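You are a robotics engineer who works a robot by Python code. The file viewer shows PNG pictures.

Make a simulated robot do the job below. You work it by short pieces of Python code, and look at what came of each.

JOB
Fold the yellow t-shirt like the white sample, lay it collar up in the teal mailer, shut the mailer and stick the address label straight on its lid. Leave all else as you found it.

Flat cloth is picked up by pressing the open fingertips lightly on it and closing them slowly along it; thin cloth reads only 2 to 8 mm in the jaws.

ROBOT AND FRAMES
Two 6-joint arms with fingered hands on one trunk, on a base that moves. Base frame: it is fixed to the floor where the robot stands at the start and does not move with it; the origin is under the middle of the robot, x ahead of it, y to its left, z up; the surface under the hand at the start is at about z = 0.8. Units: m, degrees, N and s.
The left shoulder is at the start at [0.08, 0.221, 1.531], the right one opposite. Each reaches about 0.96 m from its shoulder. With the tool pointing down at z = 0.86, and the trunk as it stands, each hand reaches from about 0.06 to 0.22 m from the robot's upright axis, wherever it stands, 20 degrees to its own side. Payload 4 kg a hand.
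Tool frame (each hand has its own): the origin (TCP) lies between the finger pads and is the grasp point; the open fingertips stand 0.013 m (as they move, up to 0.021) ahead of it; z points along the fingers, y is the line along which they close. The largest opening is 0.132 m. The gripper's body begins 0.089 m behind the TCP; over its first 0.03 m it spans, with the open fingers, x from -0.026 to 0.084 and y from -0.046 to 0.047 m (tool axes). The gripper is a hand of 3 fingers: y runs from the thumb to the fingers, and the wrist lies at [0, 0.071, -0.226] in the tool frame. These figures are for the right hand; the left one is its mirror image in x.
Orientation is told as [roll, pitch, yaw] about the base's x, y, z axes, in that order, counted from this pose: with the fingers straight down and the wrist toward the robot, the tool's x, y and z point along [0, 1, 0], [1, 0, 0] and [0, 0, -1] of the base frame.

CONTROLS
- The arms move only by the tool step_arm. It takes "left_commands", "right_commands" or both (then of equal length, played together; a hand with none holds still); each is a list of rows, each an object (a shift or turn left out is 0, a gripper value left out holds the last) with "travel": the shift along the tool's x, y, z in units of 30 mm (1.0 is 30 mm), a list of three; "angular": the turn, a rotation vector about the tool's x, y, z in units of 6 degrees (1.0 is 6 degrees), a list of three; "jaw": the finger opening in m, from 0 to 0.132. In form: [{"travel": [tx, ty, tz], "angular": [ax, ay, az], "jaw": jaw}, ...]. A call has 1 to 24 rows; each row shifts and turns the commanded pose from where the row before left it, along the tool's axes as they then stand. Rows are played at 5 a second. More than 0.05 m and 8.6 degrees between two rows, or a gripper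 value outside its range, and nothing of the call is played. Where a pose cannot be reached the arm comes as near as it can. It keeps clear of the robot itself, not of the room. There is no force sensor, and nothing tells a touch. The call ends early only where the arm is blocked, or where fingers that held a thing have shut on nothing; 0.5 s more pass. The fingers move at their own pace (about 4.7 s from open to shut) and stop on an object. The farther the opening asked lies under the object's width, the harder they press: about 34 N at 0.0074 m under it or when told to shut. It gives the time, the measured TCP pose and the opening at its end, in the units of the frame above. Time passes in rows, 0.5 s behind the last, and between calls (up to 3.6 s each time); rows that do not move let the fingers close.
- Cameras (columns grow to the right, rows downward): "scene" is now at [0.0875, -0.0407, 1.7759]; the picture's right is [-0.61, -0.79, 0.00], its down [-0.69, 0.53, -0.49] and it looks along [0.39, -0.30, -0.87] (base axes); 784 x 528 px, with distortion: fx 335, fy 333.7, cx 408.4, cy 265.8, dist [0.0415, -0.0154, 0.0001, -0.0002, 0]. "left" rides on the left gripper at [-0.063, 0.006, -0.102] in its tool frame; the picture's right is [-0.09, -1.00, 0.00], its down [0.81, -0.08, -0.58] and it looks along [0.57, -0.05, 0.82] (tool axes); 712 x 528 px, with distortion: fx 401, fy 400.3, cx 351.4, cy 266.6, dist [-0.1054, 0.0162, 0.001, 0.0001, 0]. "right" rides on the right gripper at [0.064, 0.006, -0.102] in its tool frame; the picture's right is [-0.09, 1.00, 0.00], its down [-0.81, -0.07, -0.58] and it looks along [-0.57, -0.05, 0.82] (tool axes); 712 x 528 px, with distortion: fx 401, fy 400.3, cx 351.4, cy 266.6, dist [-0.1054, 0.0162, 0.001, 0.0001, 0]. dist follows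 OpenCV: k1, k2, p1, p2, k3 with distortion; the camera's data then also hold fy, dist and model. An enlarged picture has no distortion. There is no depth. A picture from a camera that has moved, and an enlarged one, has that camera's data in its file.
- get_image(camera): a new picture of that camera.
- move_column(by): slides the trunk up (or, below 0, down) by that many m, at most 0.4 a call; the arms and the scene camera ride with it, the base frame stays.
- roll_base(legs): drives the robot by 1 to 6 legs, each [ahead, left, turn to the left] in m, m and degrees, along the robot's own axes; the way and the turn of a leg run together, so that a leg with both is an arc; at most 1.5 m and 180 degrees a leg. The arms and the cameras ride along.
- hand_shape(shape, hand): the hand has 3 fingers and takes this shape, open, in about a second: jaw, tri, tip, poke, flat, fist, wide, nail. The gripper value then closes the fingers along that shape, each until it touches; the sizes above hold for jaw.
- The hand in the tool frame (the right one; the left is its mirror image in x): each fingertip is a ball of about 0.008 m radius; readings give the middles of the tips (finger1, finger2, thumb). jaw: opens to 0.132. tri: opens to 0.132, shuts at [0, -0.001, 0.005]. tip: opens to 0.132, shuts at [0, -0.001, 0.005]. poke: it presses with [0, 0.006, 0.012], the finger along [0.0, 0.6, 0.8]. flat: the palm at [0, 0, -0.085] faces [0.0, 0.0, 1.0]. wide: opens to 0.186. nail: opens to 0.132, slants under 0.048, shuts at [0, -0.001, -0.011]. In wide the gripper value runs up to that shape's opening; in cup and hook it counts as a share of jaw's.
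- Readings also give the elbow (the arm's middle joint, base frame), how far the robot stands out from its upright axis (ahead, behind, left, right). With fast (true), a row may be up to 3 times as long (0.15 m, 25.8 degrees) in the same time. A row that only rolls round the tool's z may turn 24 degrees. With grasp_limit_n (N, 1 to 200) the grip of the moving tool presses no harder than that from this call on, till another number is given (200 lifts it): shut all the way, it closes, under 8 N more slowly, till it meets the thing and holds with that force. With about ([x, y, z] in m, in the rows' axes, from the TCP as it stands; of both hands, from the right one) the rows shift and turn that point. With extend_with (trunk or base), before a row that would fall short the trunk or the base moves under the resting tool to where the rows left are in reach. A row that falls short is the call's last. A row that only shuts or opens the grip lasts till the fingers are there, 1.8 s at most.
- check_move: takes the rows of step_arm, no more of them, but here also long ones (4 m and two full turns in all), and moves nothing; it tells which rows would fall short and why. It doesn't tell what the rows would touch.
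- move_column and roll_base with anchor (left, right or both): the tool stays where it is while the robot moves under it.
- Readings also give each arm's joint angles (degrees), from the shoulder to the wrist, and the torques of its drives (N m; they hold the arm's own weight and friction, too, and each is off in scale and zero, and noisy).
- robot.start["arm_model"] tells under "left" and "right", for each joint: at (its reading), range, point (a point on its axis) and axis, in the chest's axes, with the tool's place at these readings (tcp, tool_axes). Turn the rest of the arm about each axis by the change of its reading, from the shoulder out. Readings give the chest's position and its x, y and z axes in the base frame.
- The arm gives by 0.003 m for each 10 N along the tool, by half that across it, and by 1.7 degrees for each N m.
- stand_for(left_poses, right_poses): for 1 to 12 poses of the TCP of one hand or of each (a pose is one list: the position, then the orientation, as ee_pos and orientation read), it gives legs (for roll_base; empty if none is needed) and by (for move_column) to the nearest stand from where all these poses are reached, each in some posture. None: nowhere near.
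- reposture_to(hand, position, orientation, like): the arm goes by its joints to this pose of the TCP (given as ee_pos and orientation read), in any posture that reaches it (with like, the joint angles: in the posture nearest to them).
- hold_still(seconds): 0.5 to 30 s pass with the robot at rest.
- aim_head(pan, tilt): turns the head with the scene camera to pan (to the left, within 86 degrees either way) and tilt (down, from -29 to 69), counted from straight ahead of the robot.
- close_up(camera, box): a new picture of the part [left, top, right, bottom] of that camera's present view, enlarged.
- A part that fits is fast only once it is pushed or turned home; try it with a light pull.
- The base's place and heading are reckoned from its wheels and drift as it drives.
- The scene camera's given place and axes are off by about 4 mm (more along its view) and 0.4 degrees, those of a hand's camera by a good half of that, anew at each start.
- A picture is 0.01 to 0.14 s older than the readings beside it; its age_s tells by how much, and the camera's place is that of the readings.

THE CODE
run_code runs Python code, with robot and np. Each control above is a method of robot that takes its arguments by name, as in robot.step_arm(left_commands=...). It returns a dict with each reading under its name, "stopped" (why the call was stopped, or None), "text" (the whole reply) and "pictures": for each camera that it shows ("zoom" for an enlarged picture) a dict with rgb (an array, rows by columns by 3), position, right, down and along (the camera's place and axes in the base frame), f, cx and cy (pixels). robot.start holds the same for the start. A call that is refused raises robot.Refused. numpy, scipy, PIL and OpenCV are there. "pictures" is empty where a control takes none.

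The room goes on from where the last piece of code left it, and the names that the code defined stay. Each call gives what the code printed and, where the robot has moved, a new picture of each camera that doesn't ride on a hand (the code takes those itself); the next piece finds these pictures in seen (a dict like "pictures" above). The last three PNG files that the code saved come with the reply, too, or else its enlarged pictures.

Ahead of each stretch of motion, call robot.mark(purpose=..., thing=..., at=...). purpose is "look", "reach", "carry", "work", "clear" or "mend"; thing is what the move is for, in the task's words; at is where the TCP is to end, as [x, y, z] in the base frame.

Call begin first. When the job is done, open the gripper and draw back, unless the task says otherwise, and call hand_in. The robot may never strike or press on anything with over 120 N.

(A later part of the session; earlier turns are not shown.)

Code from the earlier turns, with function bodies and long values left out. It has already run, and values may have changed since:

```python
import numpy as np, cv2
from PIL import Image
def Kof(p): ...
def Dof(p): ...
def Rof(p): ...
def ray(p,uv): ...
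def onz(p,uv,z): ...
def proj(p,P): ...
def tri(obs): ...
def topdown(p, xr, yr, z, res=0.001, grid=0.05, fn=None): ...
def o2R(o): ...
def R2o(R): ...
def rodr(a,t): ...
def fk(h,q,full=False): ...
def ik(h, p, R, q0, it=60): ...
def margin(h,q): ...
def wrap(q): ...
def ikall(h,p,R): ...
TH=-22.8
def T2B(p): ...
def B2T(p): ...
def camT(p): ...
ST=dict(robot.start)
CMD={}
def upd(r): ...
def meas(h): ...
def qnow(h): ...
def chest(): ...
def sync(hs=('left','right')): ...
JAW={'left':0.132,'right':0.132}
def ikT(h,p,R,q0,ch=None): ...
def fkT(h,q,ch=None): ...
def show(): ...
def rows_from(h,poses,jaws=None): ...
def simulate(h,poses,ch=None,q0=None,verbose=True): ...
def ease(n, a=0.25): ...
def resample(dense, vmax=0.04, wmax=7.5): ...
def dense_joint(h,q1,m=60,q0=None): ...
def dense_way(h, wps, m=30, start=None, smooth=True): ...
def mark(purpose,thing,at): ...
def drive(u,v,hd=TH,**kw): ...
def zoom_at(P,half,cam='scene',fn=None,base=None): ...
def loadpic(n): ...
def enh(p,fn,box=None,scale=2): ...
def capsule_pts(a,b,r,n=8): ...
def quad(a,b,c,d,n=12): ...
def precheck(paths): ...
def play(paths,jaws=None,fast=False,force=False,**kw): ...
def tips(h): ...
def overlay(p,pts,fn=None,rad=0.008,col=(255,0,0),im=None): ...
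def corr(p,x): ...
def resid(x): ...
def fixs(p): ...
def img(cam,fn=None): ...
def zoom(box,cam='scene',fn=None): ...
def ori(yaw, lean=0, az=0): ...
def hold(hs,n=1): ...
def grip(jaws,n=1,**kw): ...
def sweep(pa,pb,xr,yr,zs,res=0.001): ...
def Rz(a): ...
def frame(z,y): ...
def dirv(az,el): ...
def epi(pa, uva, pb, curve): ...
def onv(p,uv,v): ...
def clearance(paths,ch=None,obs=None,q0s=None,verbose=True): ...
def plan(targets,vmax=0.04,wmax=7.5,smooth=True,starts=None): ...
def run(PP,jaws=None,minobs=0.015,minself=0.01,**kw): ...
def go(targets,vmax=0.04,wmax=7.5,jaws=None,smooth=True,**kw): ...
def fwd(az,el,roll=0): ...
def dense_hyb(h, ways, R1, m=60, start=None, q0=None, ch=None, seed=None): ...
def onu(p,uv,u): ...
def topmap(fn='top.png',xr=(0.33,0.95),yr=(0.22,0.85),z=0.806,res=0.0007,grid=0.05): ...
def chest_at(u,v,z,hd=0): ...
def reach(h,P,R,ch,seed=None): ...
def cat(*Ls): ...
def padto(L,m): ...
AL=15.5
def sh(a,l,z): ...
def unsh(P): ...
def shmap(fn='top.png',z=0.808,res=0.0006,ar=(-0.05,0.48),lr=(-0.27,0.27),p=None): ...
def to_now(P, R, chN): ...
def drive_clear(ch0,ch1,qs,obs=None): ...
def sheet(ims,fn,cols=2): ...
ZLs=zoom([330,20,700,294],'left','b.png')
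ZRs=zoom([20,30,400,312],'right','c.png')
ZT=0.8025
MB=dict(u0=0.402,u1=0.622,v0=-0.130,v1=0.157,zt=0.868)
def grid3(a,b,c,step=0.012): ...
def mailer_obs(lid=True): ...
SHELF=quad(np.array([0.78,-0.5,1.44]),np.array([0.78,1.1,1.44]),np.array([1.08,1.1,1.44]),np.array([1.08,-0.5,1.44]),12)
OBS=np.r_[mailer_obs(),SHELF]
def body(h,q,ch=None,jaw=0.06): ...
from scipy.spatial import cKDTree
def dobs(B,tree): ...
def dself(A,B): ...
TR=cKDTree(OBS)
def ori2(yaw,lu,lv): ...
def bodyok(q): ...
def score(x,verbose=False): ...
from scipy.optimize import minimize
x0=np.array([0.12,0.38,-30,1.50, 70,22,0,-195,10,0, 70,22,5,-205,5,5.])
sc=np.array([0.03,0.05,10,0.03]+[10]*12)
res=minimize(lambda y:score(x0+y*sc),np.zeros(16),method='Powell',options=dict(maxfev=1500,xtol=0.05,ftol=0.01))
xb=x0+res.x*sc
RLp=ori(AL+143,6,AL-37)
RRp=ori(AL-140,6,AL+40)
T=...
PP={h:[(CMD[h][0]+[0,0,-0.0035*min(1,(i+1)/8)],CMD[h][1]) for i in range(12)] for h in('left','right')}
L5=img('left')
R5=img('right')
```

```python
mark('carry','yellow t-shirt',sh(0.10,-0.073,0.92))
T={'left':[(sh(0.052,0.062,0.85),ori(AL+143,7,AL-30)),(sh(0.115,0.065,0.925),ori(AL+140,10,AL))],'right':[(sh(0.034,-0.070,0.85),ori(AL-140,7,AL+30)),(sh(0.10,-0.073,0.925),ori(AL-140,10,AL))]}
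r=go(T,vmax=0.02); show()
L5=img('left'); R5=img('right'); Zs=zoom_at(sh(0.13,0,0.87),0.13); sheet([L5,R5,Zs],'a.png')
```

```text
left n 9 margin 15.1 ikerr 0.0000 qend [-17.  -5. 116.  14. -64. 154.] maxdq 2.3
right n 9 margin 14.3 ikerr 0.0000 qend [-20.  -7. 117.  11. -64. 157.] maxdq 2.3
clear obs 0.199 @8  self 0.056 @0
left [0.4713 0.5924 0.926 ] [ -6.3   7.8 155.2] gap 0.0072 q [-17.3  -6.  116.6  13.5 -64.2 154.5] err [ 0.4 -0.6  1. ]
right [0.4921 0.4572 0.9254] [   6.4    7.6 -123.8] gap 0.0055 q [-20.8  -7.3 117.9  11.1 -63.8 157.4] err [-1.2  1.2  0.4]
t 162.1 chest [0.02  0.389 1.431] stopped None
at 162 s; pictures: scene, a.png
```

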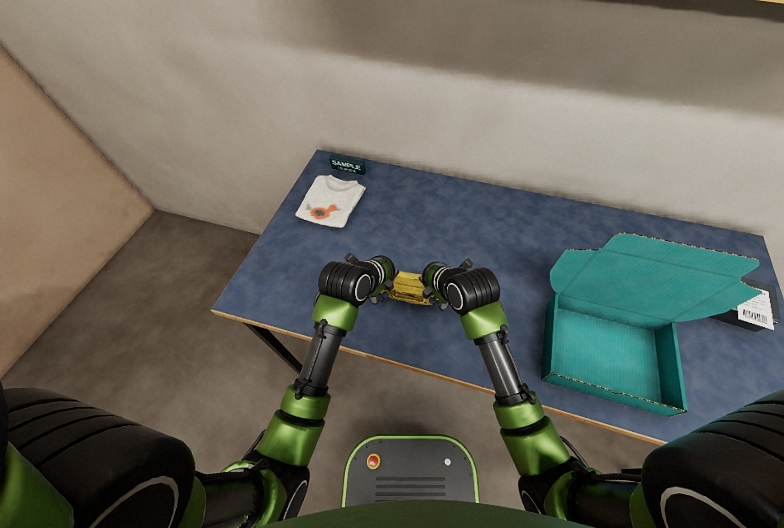

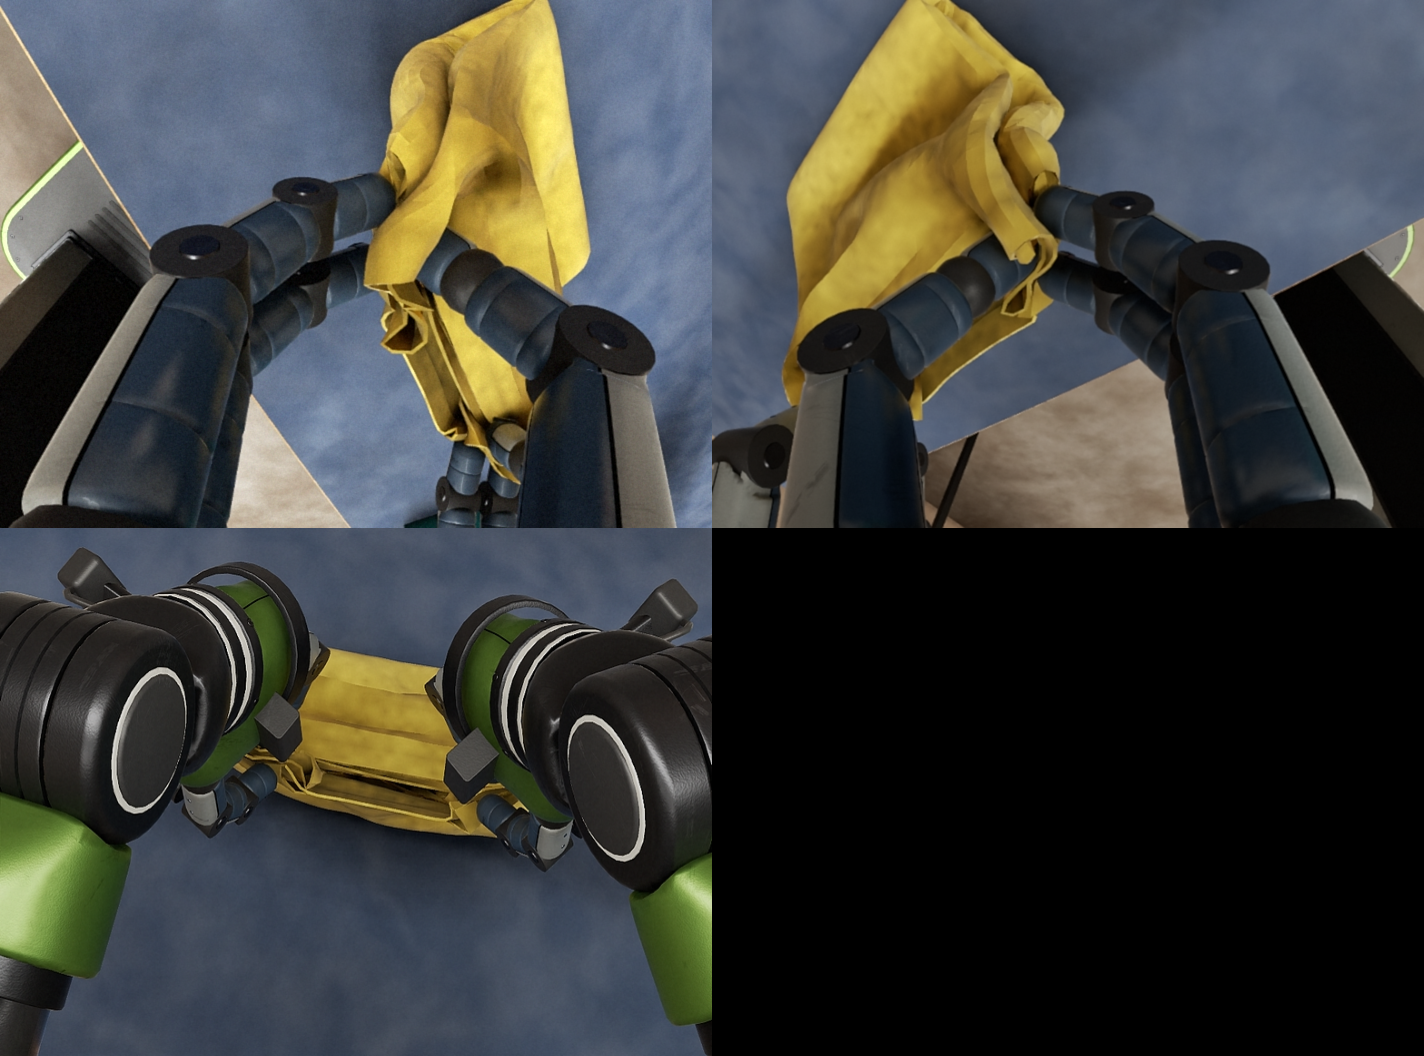

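```python
KEYS=((0.12,1.085,0),(0.12,0.99,0),(-0.025,0.858,0.02))
def score(x,verbose=False):
    bu,bv,hd,zc=x[:4];ch=chest_at(bu,bv,1.431,hd);tot=[]
    for (v,z,jw),o in zip(KEYS,(x[4:10],x[4:10],x[10:16])):
        B={};
        for h,u,oo in(('left',0.574,o[:3]),('right',0.448,o[3:])):
            q,e=ikT(h,np.array([u,v,z]),ori2(*oo),np.array([-15,0,100,30,-70,120.]),ch)
            B[h]=body(h,q,ch,jw);m=margin(h,q)-1e4*max(0,e-1e-4);d=dobs(B[h],TR)
            tot+=[m/6,d/0.012,bodyok(q)/4]
            if verbose: print(h,np.round(q),'m %.0f obs %.3f'%(m,d))
        ds=dself(B['left'],B['right']);tot.append(ds/0.015)
        if verbose: print('  self %.3f'%ds)
    tot=np.array(tot);pen=3*np.sum(np.maximum(0,1-tot)**2)
    pen+=((x[4]-60)/60)**2+((x[10]-60)/60)**2+((x[7]+225)/40)**2+((x[13]+225)/40)**2+sum((x[i]/60)**2 for i in(5,6,8,9,11,14))+((x[12]-20)/30)**2+((x[15]-20)/30)**2
    pen+=(max(0,bu-0.17)/0.01)**2+((hd+40)/80)**2
    return pen
x0=xb.copy();x0[3]=1.431
res=minimize(lambda y:score(x0+y*sc),np.zeros(16),method='Powell',options=dict(maxfev=2500,xtol=0.03,ftol=0.003))
xb=x0+res.x*sc;np.set_printoptions(suppress=True);print(res.fun,np.round(xb,3));score(xb,True)
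```

```text
1.7663067698560089 [   0.17     0.565  -63.451    1.431   55.702   22.462    1.803 -200.619
    7.555  -15.029   51.322   21.48    13.111 -224.986    2.732   30.687]
left [ -11.   22.  113.   10. -105.  129.] m 10 obs 0.014
right [-33.  14. 120.  -0. -80. 166.] m 6 obs 0.123
  self 0.016
left [-11.  14. 106.  10. -91. 127.] m 24 obs 0.012
right [-33.   6. 112.  -0. -65. 166.] m 6 obs 0.106
  self 0.016
left [-15.  56.  12.  10. -52. 122.] m 9 obs 0.010
right [-11.  52.  16.  29. -53. 166.] m 6 obs 0.006
  self 0.014
at 162 s; pictures: none, as the robot has not moved
```

```python
BP=np.array([0.17,0.53,0]);HD=-63
chN=chest_at(BP[0],BP[1],chest()[0][2],HD)
OL0,OR0=ori2(56,22,2),ori2(-197,14,-12); OL1,OR1=ori2(55,22,13),ori2(-215,6,22)
UL,UR=0.574,0.448
pre={'left':(np.array([UL-0.02,0.13,1.09]),OL0),'right':(np.array([UR-0.02,0.13,1.09]),OR0)}
now={h:to_now(*pre[h],chN) for h in pre};print({h:(unsh(now[h][0]),np.round(R2o(now[h][1]))) for h in now})
T={'left':[(sh(0.175,0.07,1.01),ori(AL+135,14,AL)),now['left']],'right':[(sh(0.155,-0.062,1.01),ori(AL-138,14,AL)),now['right']]}
PPa=plan(T,vmax=0.03,wmax=6);c=clearance(PPa);print(precheck(PPa),np.round([np.linalg.norm(a[0]-b[0]) for a,b in zip(PPa['left'],PPa['right'])],3))
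print('drive',drive_clear(chest(),chN,c['q']))
T={'left':[([UL,0.12,1.05],OL0),([UL,0.115,0.985],OL0),([UL,0.03,0.905],ori2(55,22,9)),([UL,-0.025,0.858],OL1)],'right':[([UR,0.12,1.05],OR0),([UR,0.115,0.985],OR0),([UR,0.03,0.905],ori2(-208,9,10)),([UR,-0.025,0.858],OR1)]}
PPb=plan(T,vmax=0.022,wmax=6,starts=pre);clearance(PPb,ch=chN,q0s=c['q'])
print(precheck({h:PPa[h][::3]+[to_now(*x,chN) for x in PPb[h]] for h in PPa}))
```

```text
{'left': (array([0.159, 0.145]), array([-17., -14., 136.])), 'right': (array([0.101, 0.033]), array([   8.,   17., -118.]))}
left n 11 margin 5.4 ikerr 0.0000 qend [ -12.   17.  122.   10. -110.  131.] maxdq 7.0
right n 11 margin 5.5 ikerr 0.0000 qend [-33.   6. 130.   6. -79. 166.] maxdq 3.3
clear obs 0.193 @1  self 0.028 @10
True [0.139 0.138 0.137 0.135 0.133 0.131 0.129 0.127 0.126 0.126 0.126]
drive 0.015176091466081157
left n 17 margin 6.4 ikerr 0.0000 qend [-15.  38.  46.   6. -66. 128.] maxdq 7.8
right n 17 margin 5.5 ikerr 0.0000 qend [-12.  31.  57.  29. -62. 164.] maxdq 7.3
clear obs 0.004 @16  self 0.021 @16
True
at 166 s; pictures: scene
```

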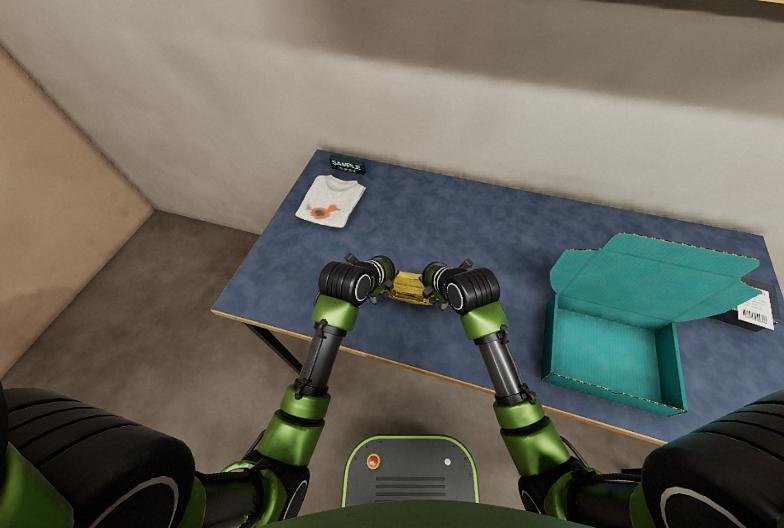

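```python
def arc_chests(u,v,hd,n=25):
    x,y,h=ST['robot x, y, heading'];p0=B2T([x,y,0])[:2];h0=h-TH;th=np.radians(hd-h0)
    d=Rz(-h0)[:2,:2]@(np.array([u,v])-p0)
    def V(t): return np.eye(2) if abs(t)<1e-6 else np.array([[np.sin(t),-(1-np.cos(t))],[1-np.cos(t),np.sin(t)]])/t
    w=np.linalg.solve(V(th),d)
    return [chest_at(*(p0+Rz(h0)[:2,:2]@(V(th*s)@(w*s))),chest()[0][2],h0+np.degrees(th*s)) for s in np.linspace(0,1,n)]
def arc_clear(u,v,hd,qs,extra=None):
    m=9;tr=cKDTree(OBS)
    for ch in arc_chests(u,v,hd):
        for h in qs: m=min(m,dobs(body(h,qs[h],ch,JAW[h]),tr))
        if extra: m=min(m,tr.query(extra(ch))[0].min())
    return m
def packet(ch):
    a,b=fkT('left',c['q']['left'],ch)[0],fkT('right',c['q']['right'],ch)[0];d=(a-b)/np.linalg.norm(a-b);m=(a+b)/2
    return np.array([m+d*s+[0,0,-z] for s in np.linspace(-0.095,0.095,7) for z in np.linspace(0,0.2,7)])
print(arc_clear(0.11,0.585,HD,c['q'],packet))
mark('carry','yellow t-shirt',[0.43,0.185,1.09])
r=run(PPa); 
r=drive(0.11,0.585,TH+HD); show()
Sx=img('scene'); L5=img('left'); R5=img('right'); ZM4=zoom_at([0.51,0.05,0.92],0.24,fn='b.png'); sheet([L5,R5],'a.png')
```

```text
0.03591351880348807
left n 11 margin 5.4 ikerr 0.0000 qend [ -12.   17.  122.   10. -110.  131.] maxdq 7.0
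right n 11 margin 5.5 ikerr 0.0000 qend [-33.   6. 130.   6. -79. 166.] maxdq 3.3
clear obs 0.193 @1  self 0.028 @10
base [0.1155 0.5844 0.    ] -87.3 None
left [0.487  0.1678 1.0898] [-17.4 -13.7  56.8] gap 0.0067 q [ -12.3   16.4  123.    10.4 -110.1  131.4] err [0. 0. 0.]
right [0.3624 0.1712 1.0893] [  7.7  16.5 162.8] gap 0.0046 q [-34.    6.2 130.3   5.1 -79.6 167. ] err [0. 0. 0.]
t 173.0 chest [0.115 0.578 1.431] stopped None
at 173 s; pictures: scene, b.png, a.png
```

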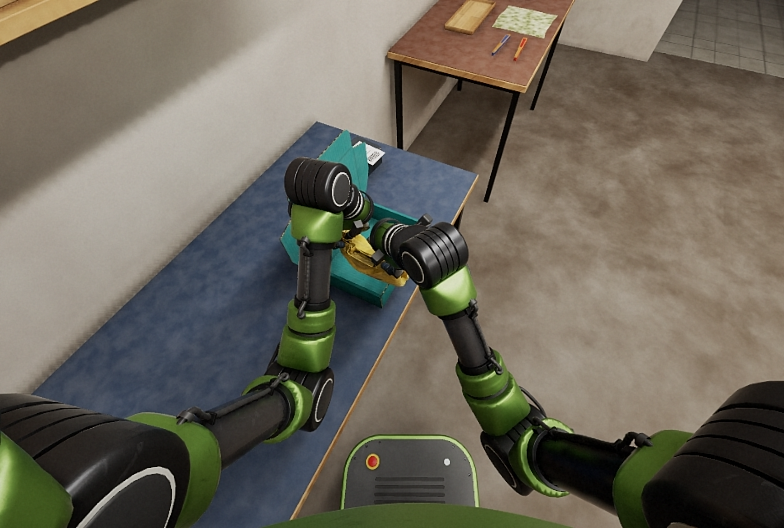

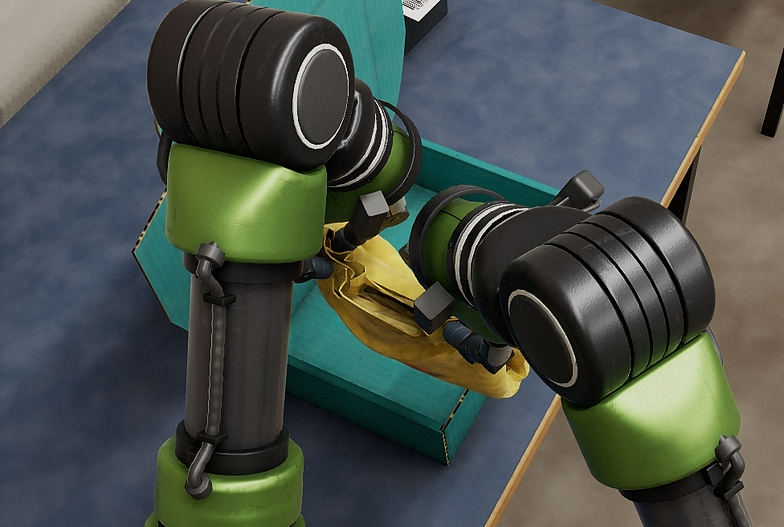

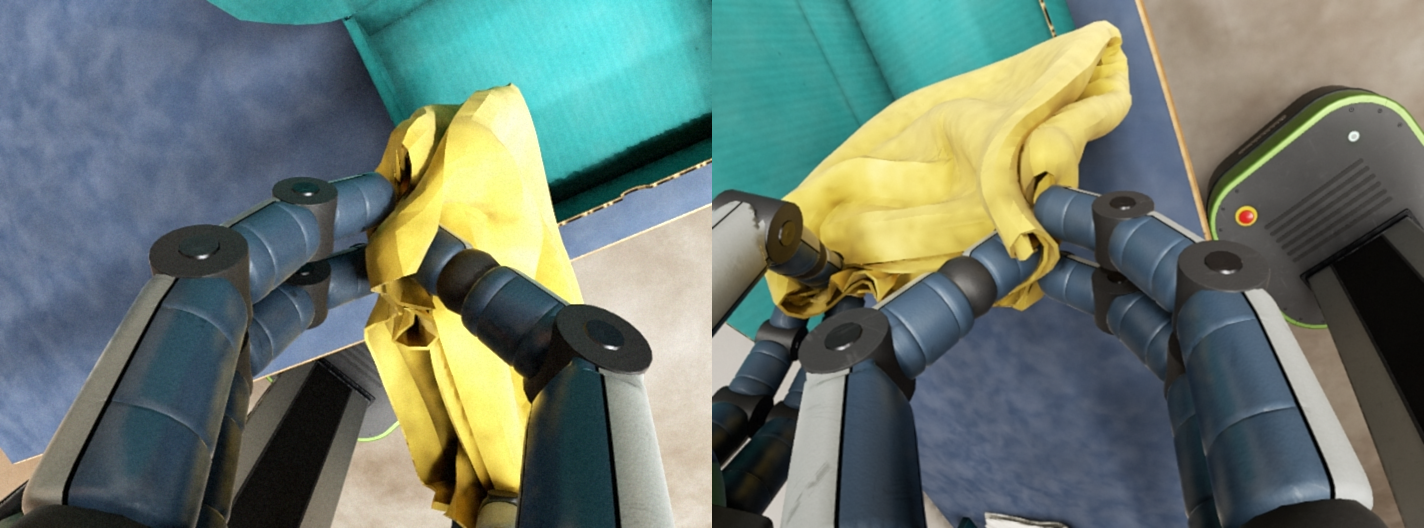

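```python
print('FLtop',onz(ZM4,(442,432),0.868),'FLbot',onz(ZM4,(447,464),ZT),'wingL',onz(ZM4,(133,252),1.057),'tablecorner',onz(ZM4,(742,51),ZT),'edge',onz(ZM4,(486,524),ZT))
print('hingeL',onz(L5,(345,19),0.868),'front wall',onz(L5,[(560,222),(710,160)],0.868), 'R: frontwall',onz(R5,(330,2),0.868))
for z in (0.88,0.90,0.92): print(z,np.round(onz(L5,(512,85),z),3),np.round(onz(R5,(393,24),z),3),np.round(onz(ZM4,(529,371),z),3))
ZRs=zoom([130,0,450,237],'right','a.png'); ZLs=zoom([330,0,650,237],'left','b.png')
```

```text
FLtop [0.40810331 0.16010826 0.868     ] FLbot [0.40845865 0.16019379 0.8025    ] wingL [0.6254008  0.20666427 1.057     ] tablecorner [ 0.34867573 -0.46487277  0.8025    ] edge [0.34966424 0.19623518 0.8025    ]
hingeL [0.62492019 0.15368573 0.868     ] front wall [[ 0.40535316  0.07162773  0.868     ]
 [ 0.40275708 -0.0473839   0.868     ]] R: frontwall [0.40754341 0.05758521 0.868     ]
0.88 [0.518 0.067 0.88 ] [0.367 0.093 0.88 ] [0.364 0.079 0.88 ]
0.9 [0.516 0.071 0.9  ] [0.364 0.095 0.9  ] [0.359 0.089 0.9  ]
0.92 [0.515 0.075 0.92 ] [0.36  0.098 0.92 ] [0.354 0.1   0.92 ]
at 173 s; pictures: a.png, b.png
```

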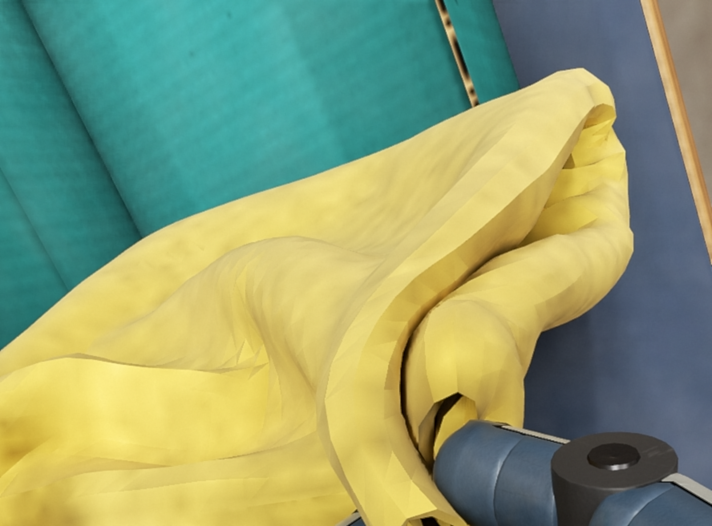

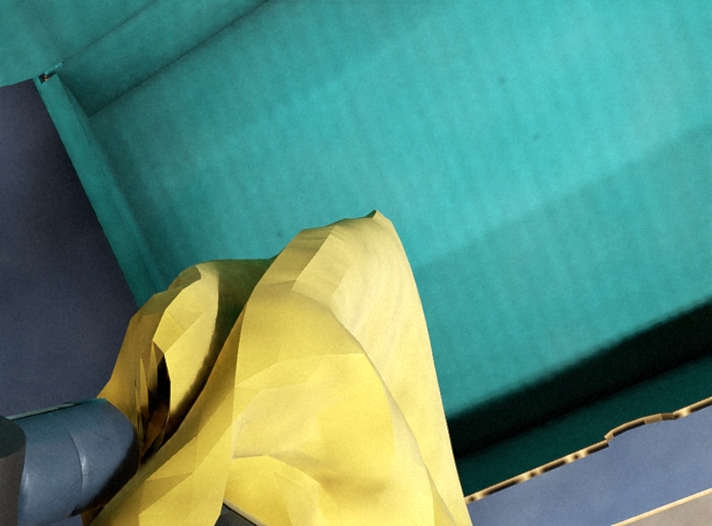

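```python
MB=dict(u0=0.405,u1=0.625,v0=-0.128,v1=0.159,zt=0.868); OBS=np.r_[mailer_obs(),SHELF]; TR=cKDTree(OBS)
x,y,h=ST['robot x, y, heading'];HD=h-TH
qs={k:qnow(k) for k in('left','right')};print(arc_clear(0.183,0.555,HD,qs))
chN=chest_at(0.183-0.002,0.555-0.01,chest()[0][2],HD)
UL,UR=0.570,0.446
for lv in (15,22,30):
  for yl,yr in((55,-215),(65,-210),(45,-220)):
    B={};s=''
    for k,u,o in(('left',UL,ori2(yl,22,lv)),('right',UR,ori2(yr,6,lv+3))):
        q,e=ikT(k,np.array([u,0.13,1.015]),o,qs[k],chN);B[k]=body(k,q,chN,0);s+=' %s m%.0f obs %.3f'%(np.round(q),margin(k,q),dobs(B[k],TR))
    print(lv,yl,yr,s,'self %.3f'%dself(B['left'],B['right']))
```

```text
0.04254418189280803
15 55 -215  [ -12.   18.  105.    6. -107.  131.] m8 obs 0.017 [-25.  16. 106.  17. -88. 187.] m-15 obs 0.132 self 0.016
15 65 -210  [ -13.   17.  107.    1. -103.  138.] m12 obs 0.012 [-24.  16. 106.  21. -87. 182.] m-10 obs 0.130 self 0.013
15 45 -220  [ -11.   20.  103.   10. -112.  124.] m3 obs 0.017 [-26.  16. 107.  13. -88. 192.] m-20 obs 0.133 self 0.018
22 55 -215  [ -13.   22.   99.    4. -111.  132.] m4 obs 0.014 [-23.  18. 102.  23. -90. 188.] m-16 obs 0.132 self 0.016
22 65 -210  [ -14.   21.  101.   -1. -107.  139.] m8 obs 0.011 [-22.  18. 102.  27. -90. 184.] m-12 obs 0.130 self 0.012
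22 45 -220  [ -12.   23.   97.    8. -116.  126.] m-1 obs 0.017 [-23.  18. 103.  19. -91. 193.] m-21 obs 0.133 self 0.018
30 55 -215  [ -14.   26.   92.    2. -115.  134.] m-0 obs 0.013 [-20.  21.  97.  30. -92. 189.] m-17 obs 0.132 self 0.017
30 65 -210  [ -15.   25.   93.   -3. -112.  140.] m3 obs 0.009 [-19.  20.  97.  33. -92. 185.] m-13 obs 0.130 self 0.011
30 45 -220  [ -13.   27.   89.    6. -119.  127.] m-4 obs 0.017 [-21.  21.  97.  26. -93. 194.] m-22 obs 0.132 self 0.019
at 173 s; pictures: none, as the robot has not moved
```

```python
mark('carry','yellow t-shirt',[UR,0.135,1.02])
r=drive(0.183,0.555,TH+HD); show()
T={'left':[([UL-0.002,0.135,1.02],ori2(56,22,19))],'right':[([UR-0.002,0.135,1.02],ori2(-190,14,19))]}
PP=plan(T,vmax=0.015,wmax=5)
r=run(PP,minobs=0.008,minself=0.005); show()
L5=img('left'); R5=img('right'); ZM4=zoom_at([0.51,0.08,0.9],0.17); sheet([L5,R5,ZM4],'a.png')
```

```text
base [0.1792 0.5513 0.    ] -86.9 None
left [0.5535 0.1394 1.0908] [-17.5 -13.7  56.8] gap 0.0067 q [ -12.3   16.3  123.2   10.4 -110.1  131.4] err [0. 0. 0.]
right [0.4289 0.1429 1.0902] [  7.7  16.6 162.8] gap 0.0046 q [-34.1   6.2 130.4   5.  -79.7 167. ] err [0. 0. 0.]
t 175.0 chest [0.182 0.549 1.431] stopped None
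left n 8 margin 4.6 ikerr 0.0000 qend [ -13.   20.  103.    4. -110.  133.] maxdq 3.0
right n 8 margin 5.4 ikerr 0.0000 qend [-19.  13. 107.  41. -83. 162.] maxdq 5.5
clear obs 0.018 @7  self 0.026 @7
left [0.5682 0.1339 1.0192] [ -8.2 -27.7  58. ] gap 0.007 q [ -13.1   19.8  104.2    4.5 -110.5  132.8] err [ 0.2 -1.1 -0.8]
right [0.4445 0.1339 1.0195] [-21.4  10.1 168.1] gap 0.0043 q [-19.2  12.5 108.2  40.7 -83.5 162.3] err [ 0.5 -1.1 -0.5]
t 177.2 chest [0.183 0.548 1.431] stopped None
at 178 s; pictures: scene, a.png
```

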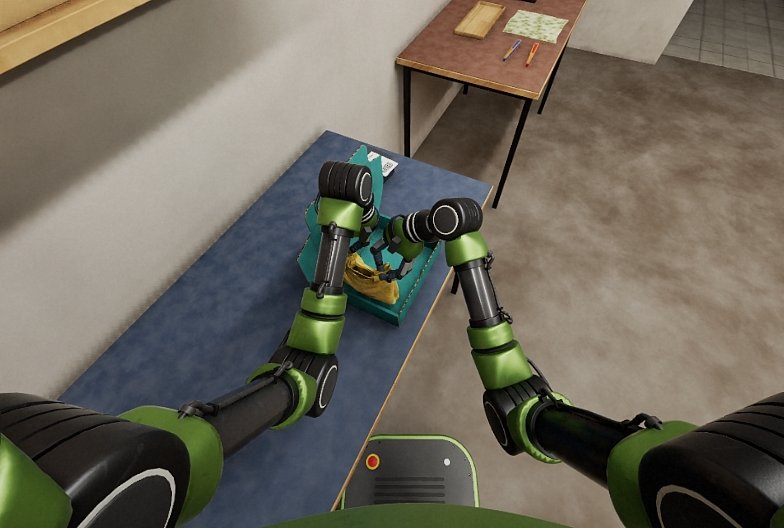

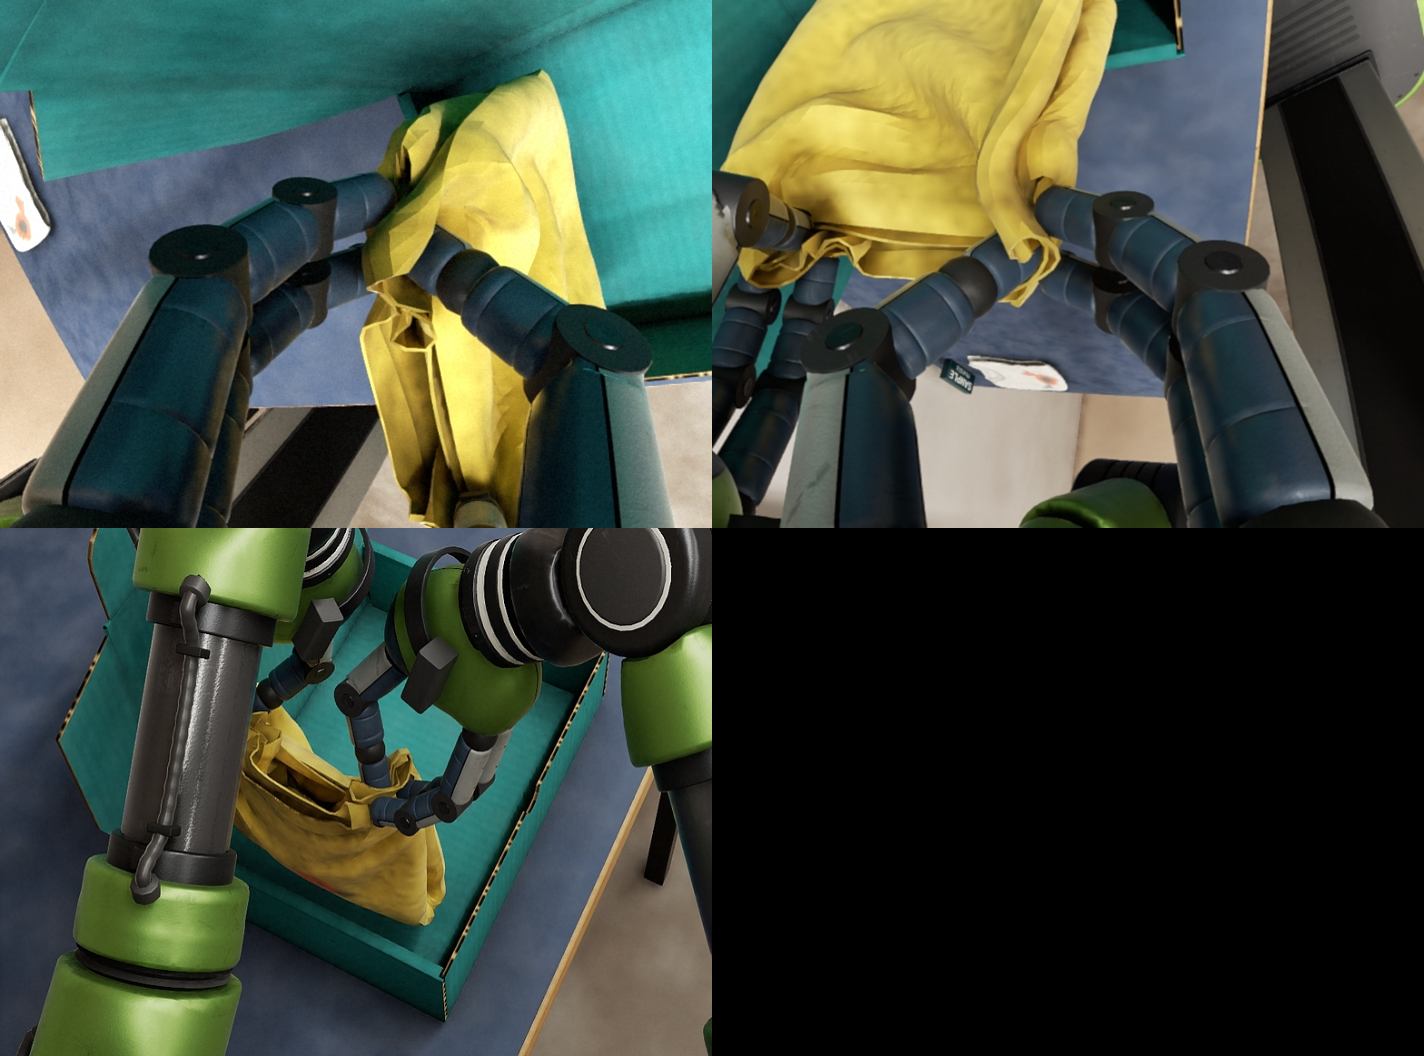

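```python
L5=img('left'); R5=img('right'); ZM4=zoom_at([0.48,0.10,0.86],0.10,fn='a.png'); Image.fromarray(R5['rgb']).save('right.png')
for z in (0.83,0.85,0.87): print(z,np.round(onz(L5,(543,70),z),3))
print('FL',onz(R5,(472,54),0.868),'hingeL',onz(L5,(399,95),0.868))
```

```text
0.83 [0.604 0.075 0.83 ]
0.85 [0.602 0.075 0.85 ]
0.87 [0.601 0.074 0.87 ]
FL [0.40671066 0.16356346 0.868     ] hingeL [0.62357207 0.15490626 0.868     ]
at 178 s; pictures: a.png, right.png
```

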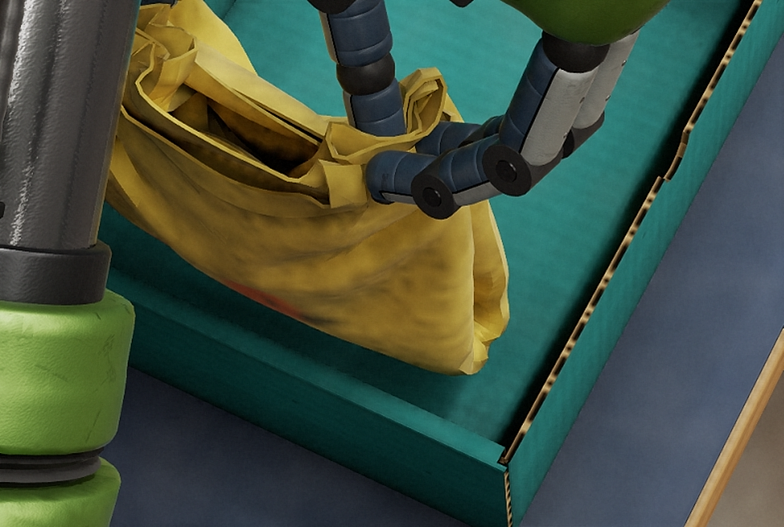

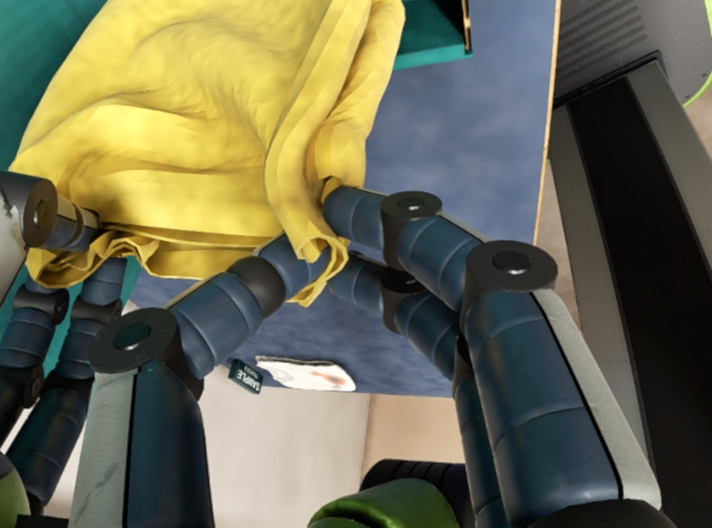

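```python
for z in (0.83,0.85,0.87,0.9): print(z,np.round(onz(ZM4,[(478,374),(505,325),(420,368),(260,300)],z)[:,:2],3).tolist())
print(onz(ZM4,(506,466),0.868))
```

```text
0.83 [[0.443, 0.116], [0.443, 0.093], [0.464, 0.123], [0.533, 0.125]]
0.85 [[0.438, 0.124], [0.438, 0.102], [0.458, 0.131], [0.526, 0.133]]
0.87 [[0.433, 0.132], [0.433, 0.11], [0.453, 0.139], [0.519, 0.141]]
0.9 [[0.425, 0.144], [0.425, 0.123], [0.444, 0.151], [0.508, 0.152]]
[0.40790713 0.1589465  0.868     ]
at 178 s; pictures: none, as the robot has not moved
```

```python
mark('carry','yellow t-shirt',[UR-0.005,0.05,0.968])
T={'left':[([0.566,0.143,0.997],None),([0.566,0.10,0.982],None),([0.567,0.05,0.968],ori2(56,22,20))],'right':[([0.442,0.143,0.997],None),([0.442,0.10,0.982],ori2(-194,13,20)),([0.443,0.05,0.968],ori2(-200,11,22))]}
r=go(T,vmax=0.02,wmax=5,minobs=0.008,minself=0.005); show()
L5=img('left'); R5=img('right'); ZM4=zoom_at([0.50,0.08,0.87],0.13,fn='b.png'); sheet([L5,R5],'a.png')
```

```text
left n 8 margin 5.3 ikerr 0.0000 qend [-15.  30.  78.   3. -96. 134.] maxdq 4.9
right n 8 margin 10.2 ikerr 0.0000 qend [-13.  21.  88.  39. -80. 161.] maxdq 3.7
clear obs 0.016 @7  self 0.025 @7
left [0.5675 0.0492 0.9667] [ -7.8 -28.7  58.1] gap 0.007 q [-15.3  29.6  79.2   3.2 -96.1 133.9] err [ 0.5 -0.8 -1.3]
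right [0.4432 0.0493 0.9671] [-24.4   2.7 159.4] gap 0.0043 q [-13.4  20.5  88.9  38.5 -79.6 161.4] err [ 0.2 -0.7 -0.9]
t 179.7 chest [0.183 0.547 1.431] stopped None
at 180 s; pictures: scene, b.png, a.png
```

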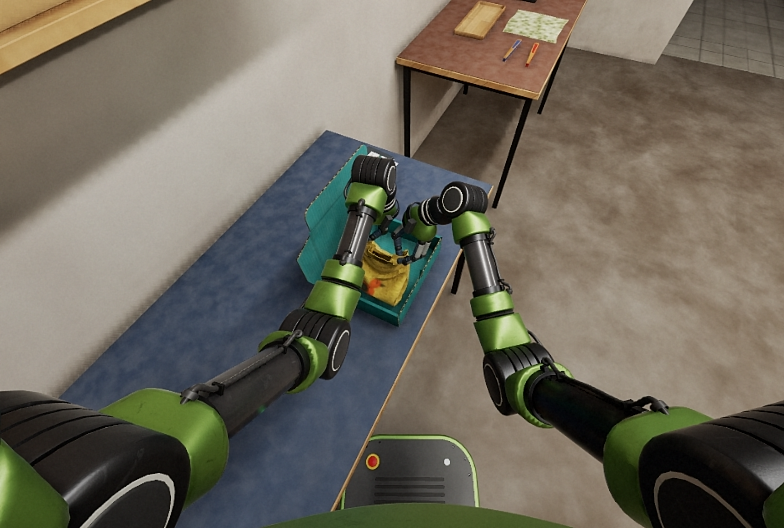

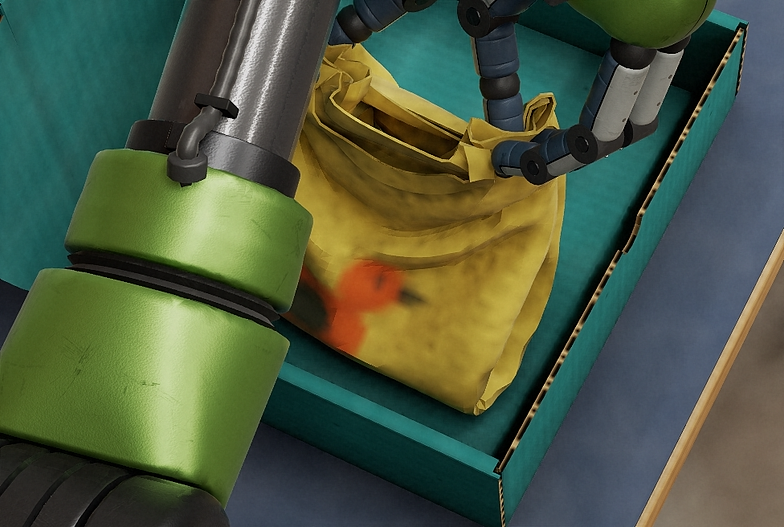

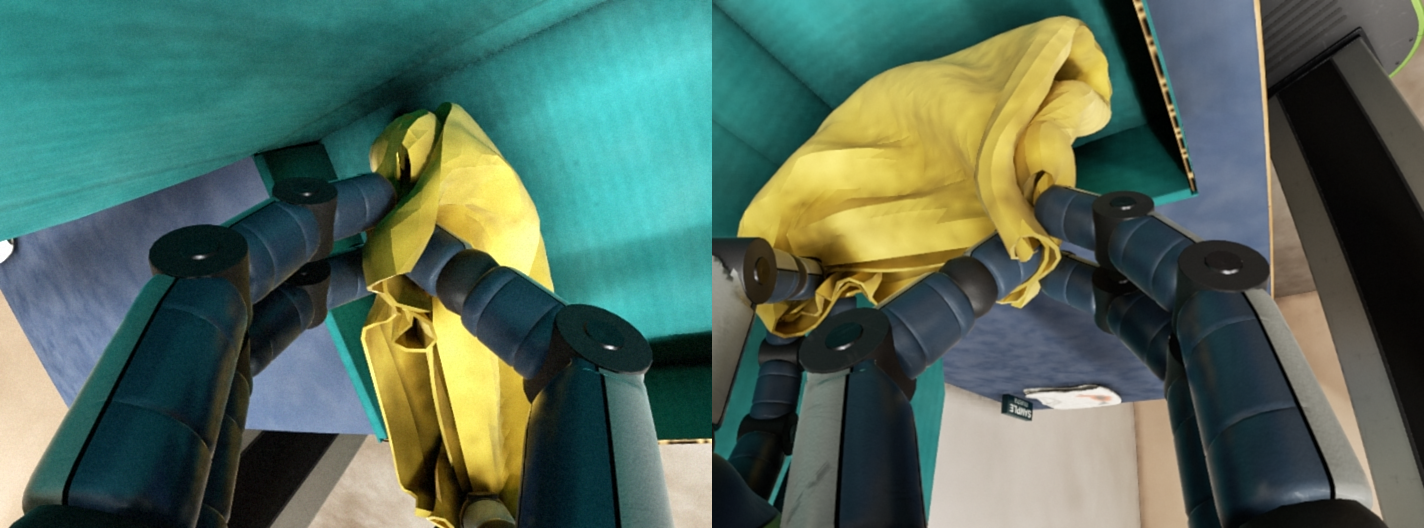

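```python
mark('carry','yellow t-shirt',[0.444,-0.03,0.866])
T={'left':[([0.570,0.005,0.928],ori2(56,22,18)),([0.572,-0.03,0.866],ori2(55,22,14))],'right':[([0.444,0.005,0.928],ori2(-208,8,22)),([0.445,-0.03,0.866],ori2(-215,5,22))]}
r=go(T,vmax=0.018,wmax=5,minobs=0.004,minself=0.005); show()
L5=img('left'); R5=img('right'); ZM4=zoom_at([0.50,0.04,0.85],0.14,fn='b.png'); sheet([L5,R5],'a.png')
```

```text
left n 9 margin 20.5 ikerr 0.0000 qend [-16.  42.  41.   6. -65. 130.] maxdq 5.0
right n 9 margin 9.3 ikerr 0.0000 qend [-12.  33.  54.  29. -63. 162.] maxdq 4.8
clear obs 0.006 @8  self 0.019 @8
left [ 0.5718 -0.031   0.8645] [-10.6 -23.8  57.4] gap 0.007 q [-15.7  41.   42.8   5.6 -65.9 130.1] err [-0.2 -1.  -1.5]
right [ 0.445  -0.0309  0.8646] [-20.9  -8.4 146.5] gap 0.0043 q [-11.7  32.6  55.4  28.7 -63.7 162.5] err [ 0.  -0.9 -1.4]
t 182.2 chest [0.183 0.547 1.431] stopped None
at 183 s; pictures: scene, b.png, a.png
```

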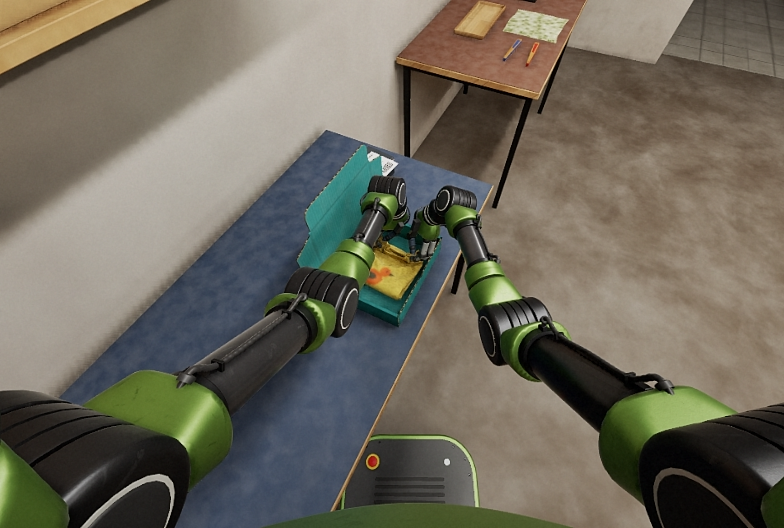

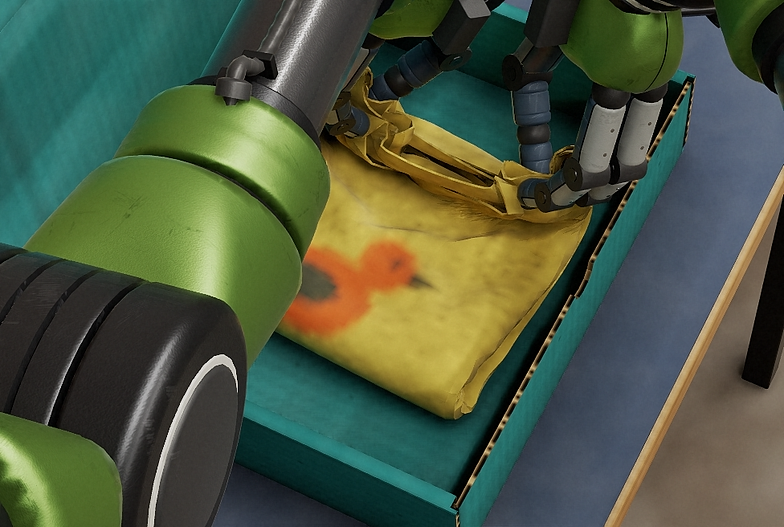

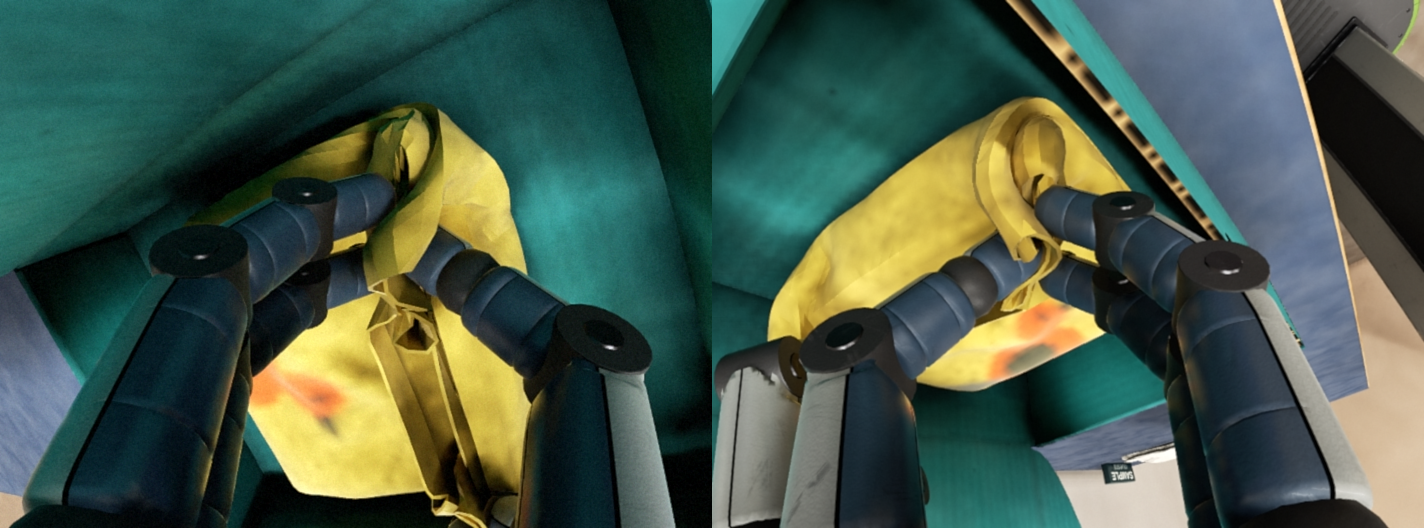

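```python
print('fold end',np.round(onz(ZM4,[(458,418),(350,372),(280,333)],0.815),3))
print('left cam fold corner',np.round(onz(L5,[(298,492),(250,420)],0.815),3),'bulge',np.round(onz(L5,[(430,103),(505,180),(523,240)],0.83),3))
print('right cam bulge',np.round(onz(R5,[(320,97),(240,130),(110,225)],0.83),3))
print(np.round(tips('left'),3),np.round(tips('right'),3))
```

```text
fold end [[0.442 0.093 0.815]
 [0.506 0.094 0.815]
 [0.552 0.09  0.815]]
left cam fold corner [[0.422 0.112 0.815]
 [0.482 0.116 0.815]] bulge [[ 0.601 -0.061  0.83 ]
 [ 0.568 -0.074  0.83 ]
 [ 0.547 -0.073  0.83 ]]
right cam bulge [[ 0.431 -0.055  0.83 ]
 [ 0.455 -0.064  0.83 ]
 [ 0.518 -0.074  0.83 ]]
[[ 0.582 -0.038  0.861]
 [ 0.562 -0.026  0.859]
 [ 0.564 -0.045  0.856]] [[ 0.439 -0.038  0.855]
 [ 0.454 -0.022  0.865]
 [ 0.458 -0.039  0.861]]
at 183 s; pictures: none, as the robot has not moved
```

```python
T={'left':[([0.573,-0.068,0.860],ori2(55,22,8))],'right':[([0.444,-0.068,0.860],ori2(-215,5,18))]}
P1=plan(T,vmax=0.014)
T2={'left':[([0.570,-0.088,0.872],ori2(55,22,2)),([0.555,-0.088,0.925],ori2(55,20,0))],'right':[([0.446,-0.088,0.872],ori2(-215,6,12)),([0.435,-0.088,0.925],ori2(-205,8,0))]}
P2=plan(T2,vmax=0.016,starts={h:P1[h][-1] for h in P1})
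PP={h:P1[h]+[P1[h][-1]]*4+P2[h] for h in P1}
JAW.update(left=0.022,right=0.022); clearance(PP); JAW.update(left=0,right=0); print(precheck(PP))
```

```text
left n 14 margin 26.2 ikerr 0.0000 qend [-16.  40.  54.  11. -63. 127.] maxdq 7.5
right n 14 margin 10.7 ikerr 0.0000 qend [-10.  27.  74.  27. -61. 148.] maxdq 8.7
clear obs -0.003 @8  self 0.019 @10
True
at 183 s; pictures: scene
```

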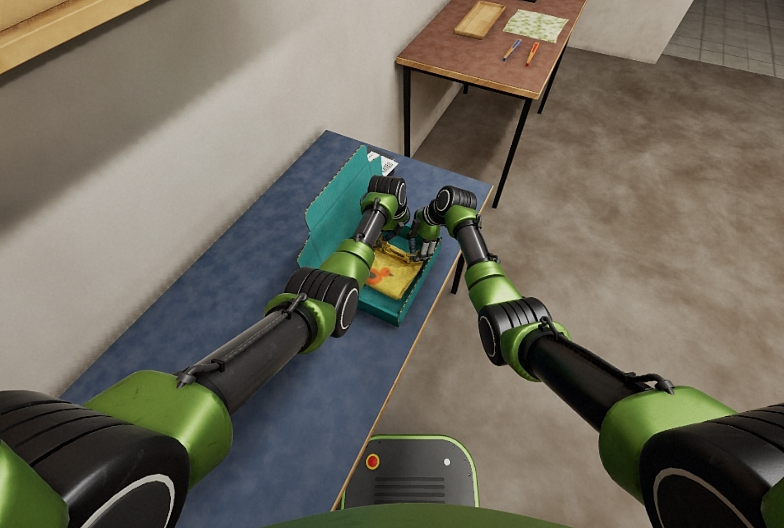

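```python
T={'left':[([0.572,-0.066,0.865],ori2(55,22,8))],'right':[([0.448,-0.066,0.865],ori2(-215,4,18))]}
P1=plan(T,vmax=0.014)
T2={'left':[([0.570,-0.084,0.880],ori2(55,22,2)),([0.555,-0.086,0.925],ori2(55,20,0))],'right':[([0.448,-0.084,0.880],ori2(-215,6,12)),([0.435,-0.086,0.925],ori2(-205,8,0))]}
P2=plan(T2,vmax=0.016,starts={h:P1[h][-1] for h in P1})
PP={h:P1[h]+[P1[h][-1]]*4+P2[h] for h in P1}
J=[0.0]*len(P1['left'])+[0.022]*(4+len(P2['left']))
JAW.update(left=0.022,right=0.022)
mark('clear','yellow t-shirt',[0.435,-0.086,0.925])
r=run(PP,jaws={'left':J,'right':J},minobs=0.002,minself=0.005); show()
L5=img('left'); R5=img('right'); ZM4=zoom_at([0.50,0.0,0.85],0.14,fn='b.png'); sheet([L5,R5],'a.png')
```

```text
left n 14 margin 31.3 ikerr 0.0000 qend [-16.  39.  55.  11. -64. 127.] maxdq 5.8
right n 14 margin 10.5 ikerr 0.0000 qend [-11.  27.  74.  26. -61. 148.] maxdq 7.6
clear obs 0.001 @1  self 0.015 @3
Traceback (most recent call last):
  File "code105", line 10, in <module>
    r=run(PP,jaws={'left':J,'right':J},minobs=0.002,minself=0.005); show()
  File "code43", line 20, in run
    if c['obs']<minobs or c['self']<minself: raise RuntimeError('too close')
                                             ^^^^^^^^^^^^^^^^^^^^^^^^^^^^^^^
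RuntimeError: too close
at 183 s; pictures: none, as the robot has not moved
```

```python
r=run(PP,jaws={'left':J,'right':J},minobs=0.0,minself=0.005); show()
L5=img('left'); R5=img('right'); ZM4=zoom_at([0.50,0.0,0.85],0.14,fn='b.png'); sheet([L5,R5],'a.png')
```

```text
left n 14 margin 31.3 ikerr 0.0000 qend [-16.  39.  55.  11. -64. 127.] maxdq 5.8
right n 14 margin 10.5 ikerr 0.0000 qend [-11.  27.  74.  26. -61. 148.] maxdq 7.6
clear obs 0.001 @1  self 0.015 @3
left [ 0.5558 -0.0864  0.9234] [-16.4 -11.4  56.6] gap 0.0217 q [-16.2  38.9  55.5  11.  -64.  127.5] err [ 0.8 -0.4 -1.6]
right [ 0.4351 -0.0867  0.9248] [ -3.5   7.2 154.9] gap 0.0238 q [-10.6  26.3  75.1  26.5 -61.4 148.2] err [ 0.1 -0.7 -0.2]
t 187.9 chest [0.183 0.547 1.431] stopped None
at 188 s; pictures: scene, b.png, a.png
```

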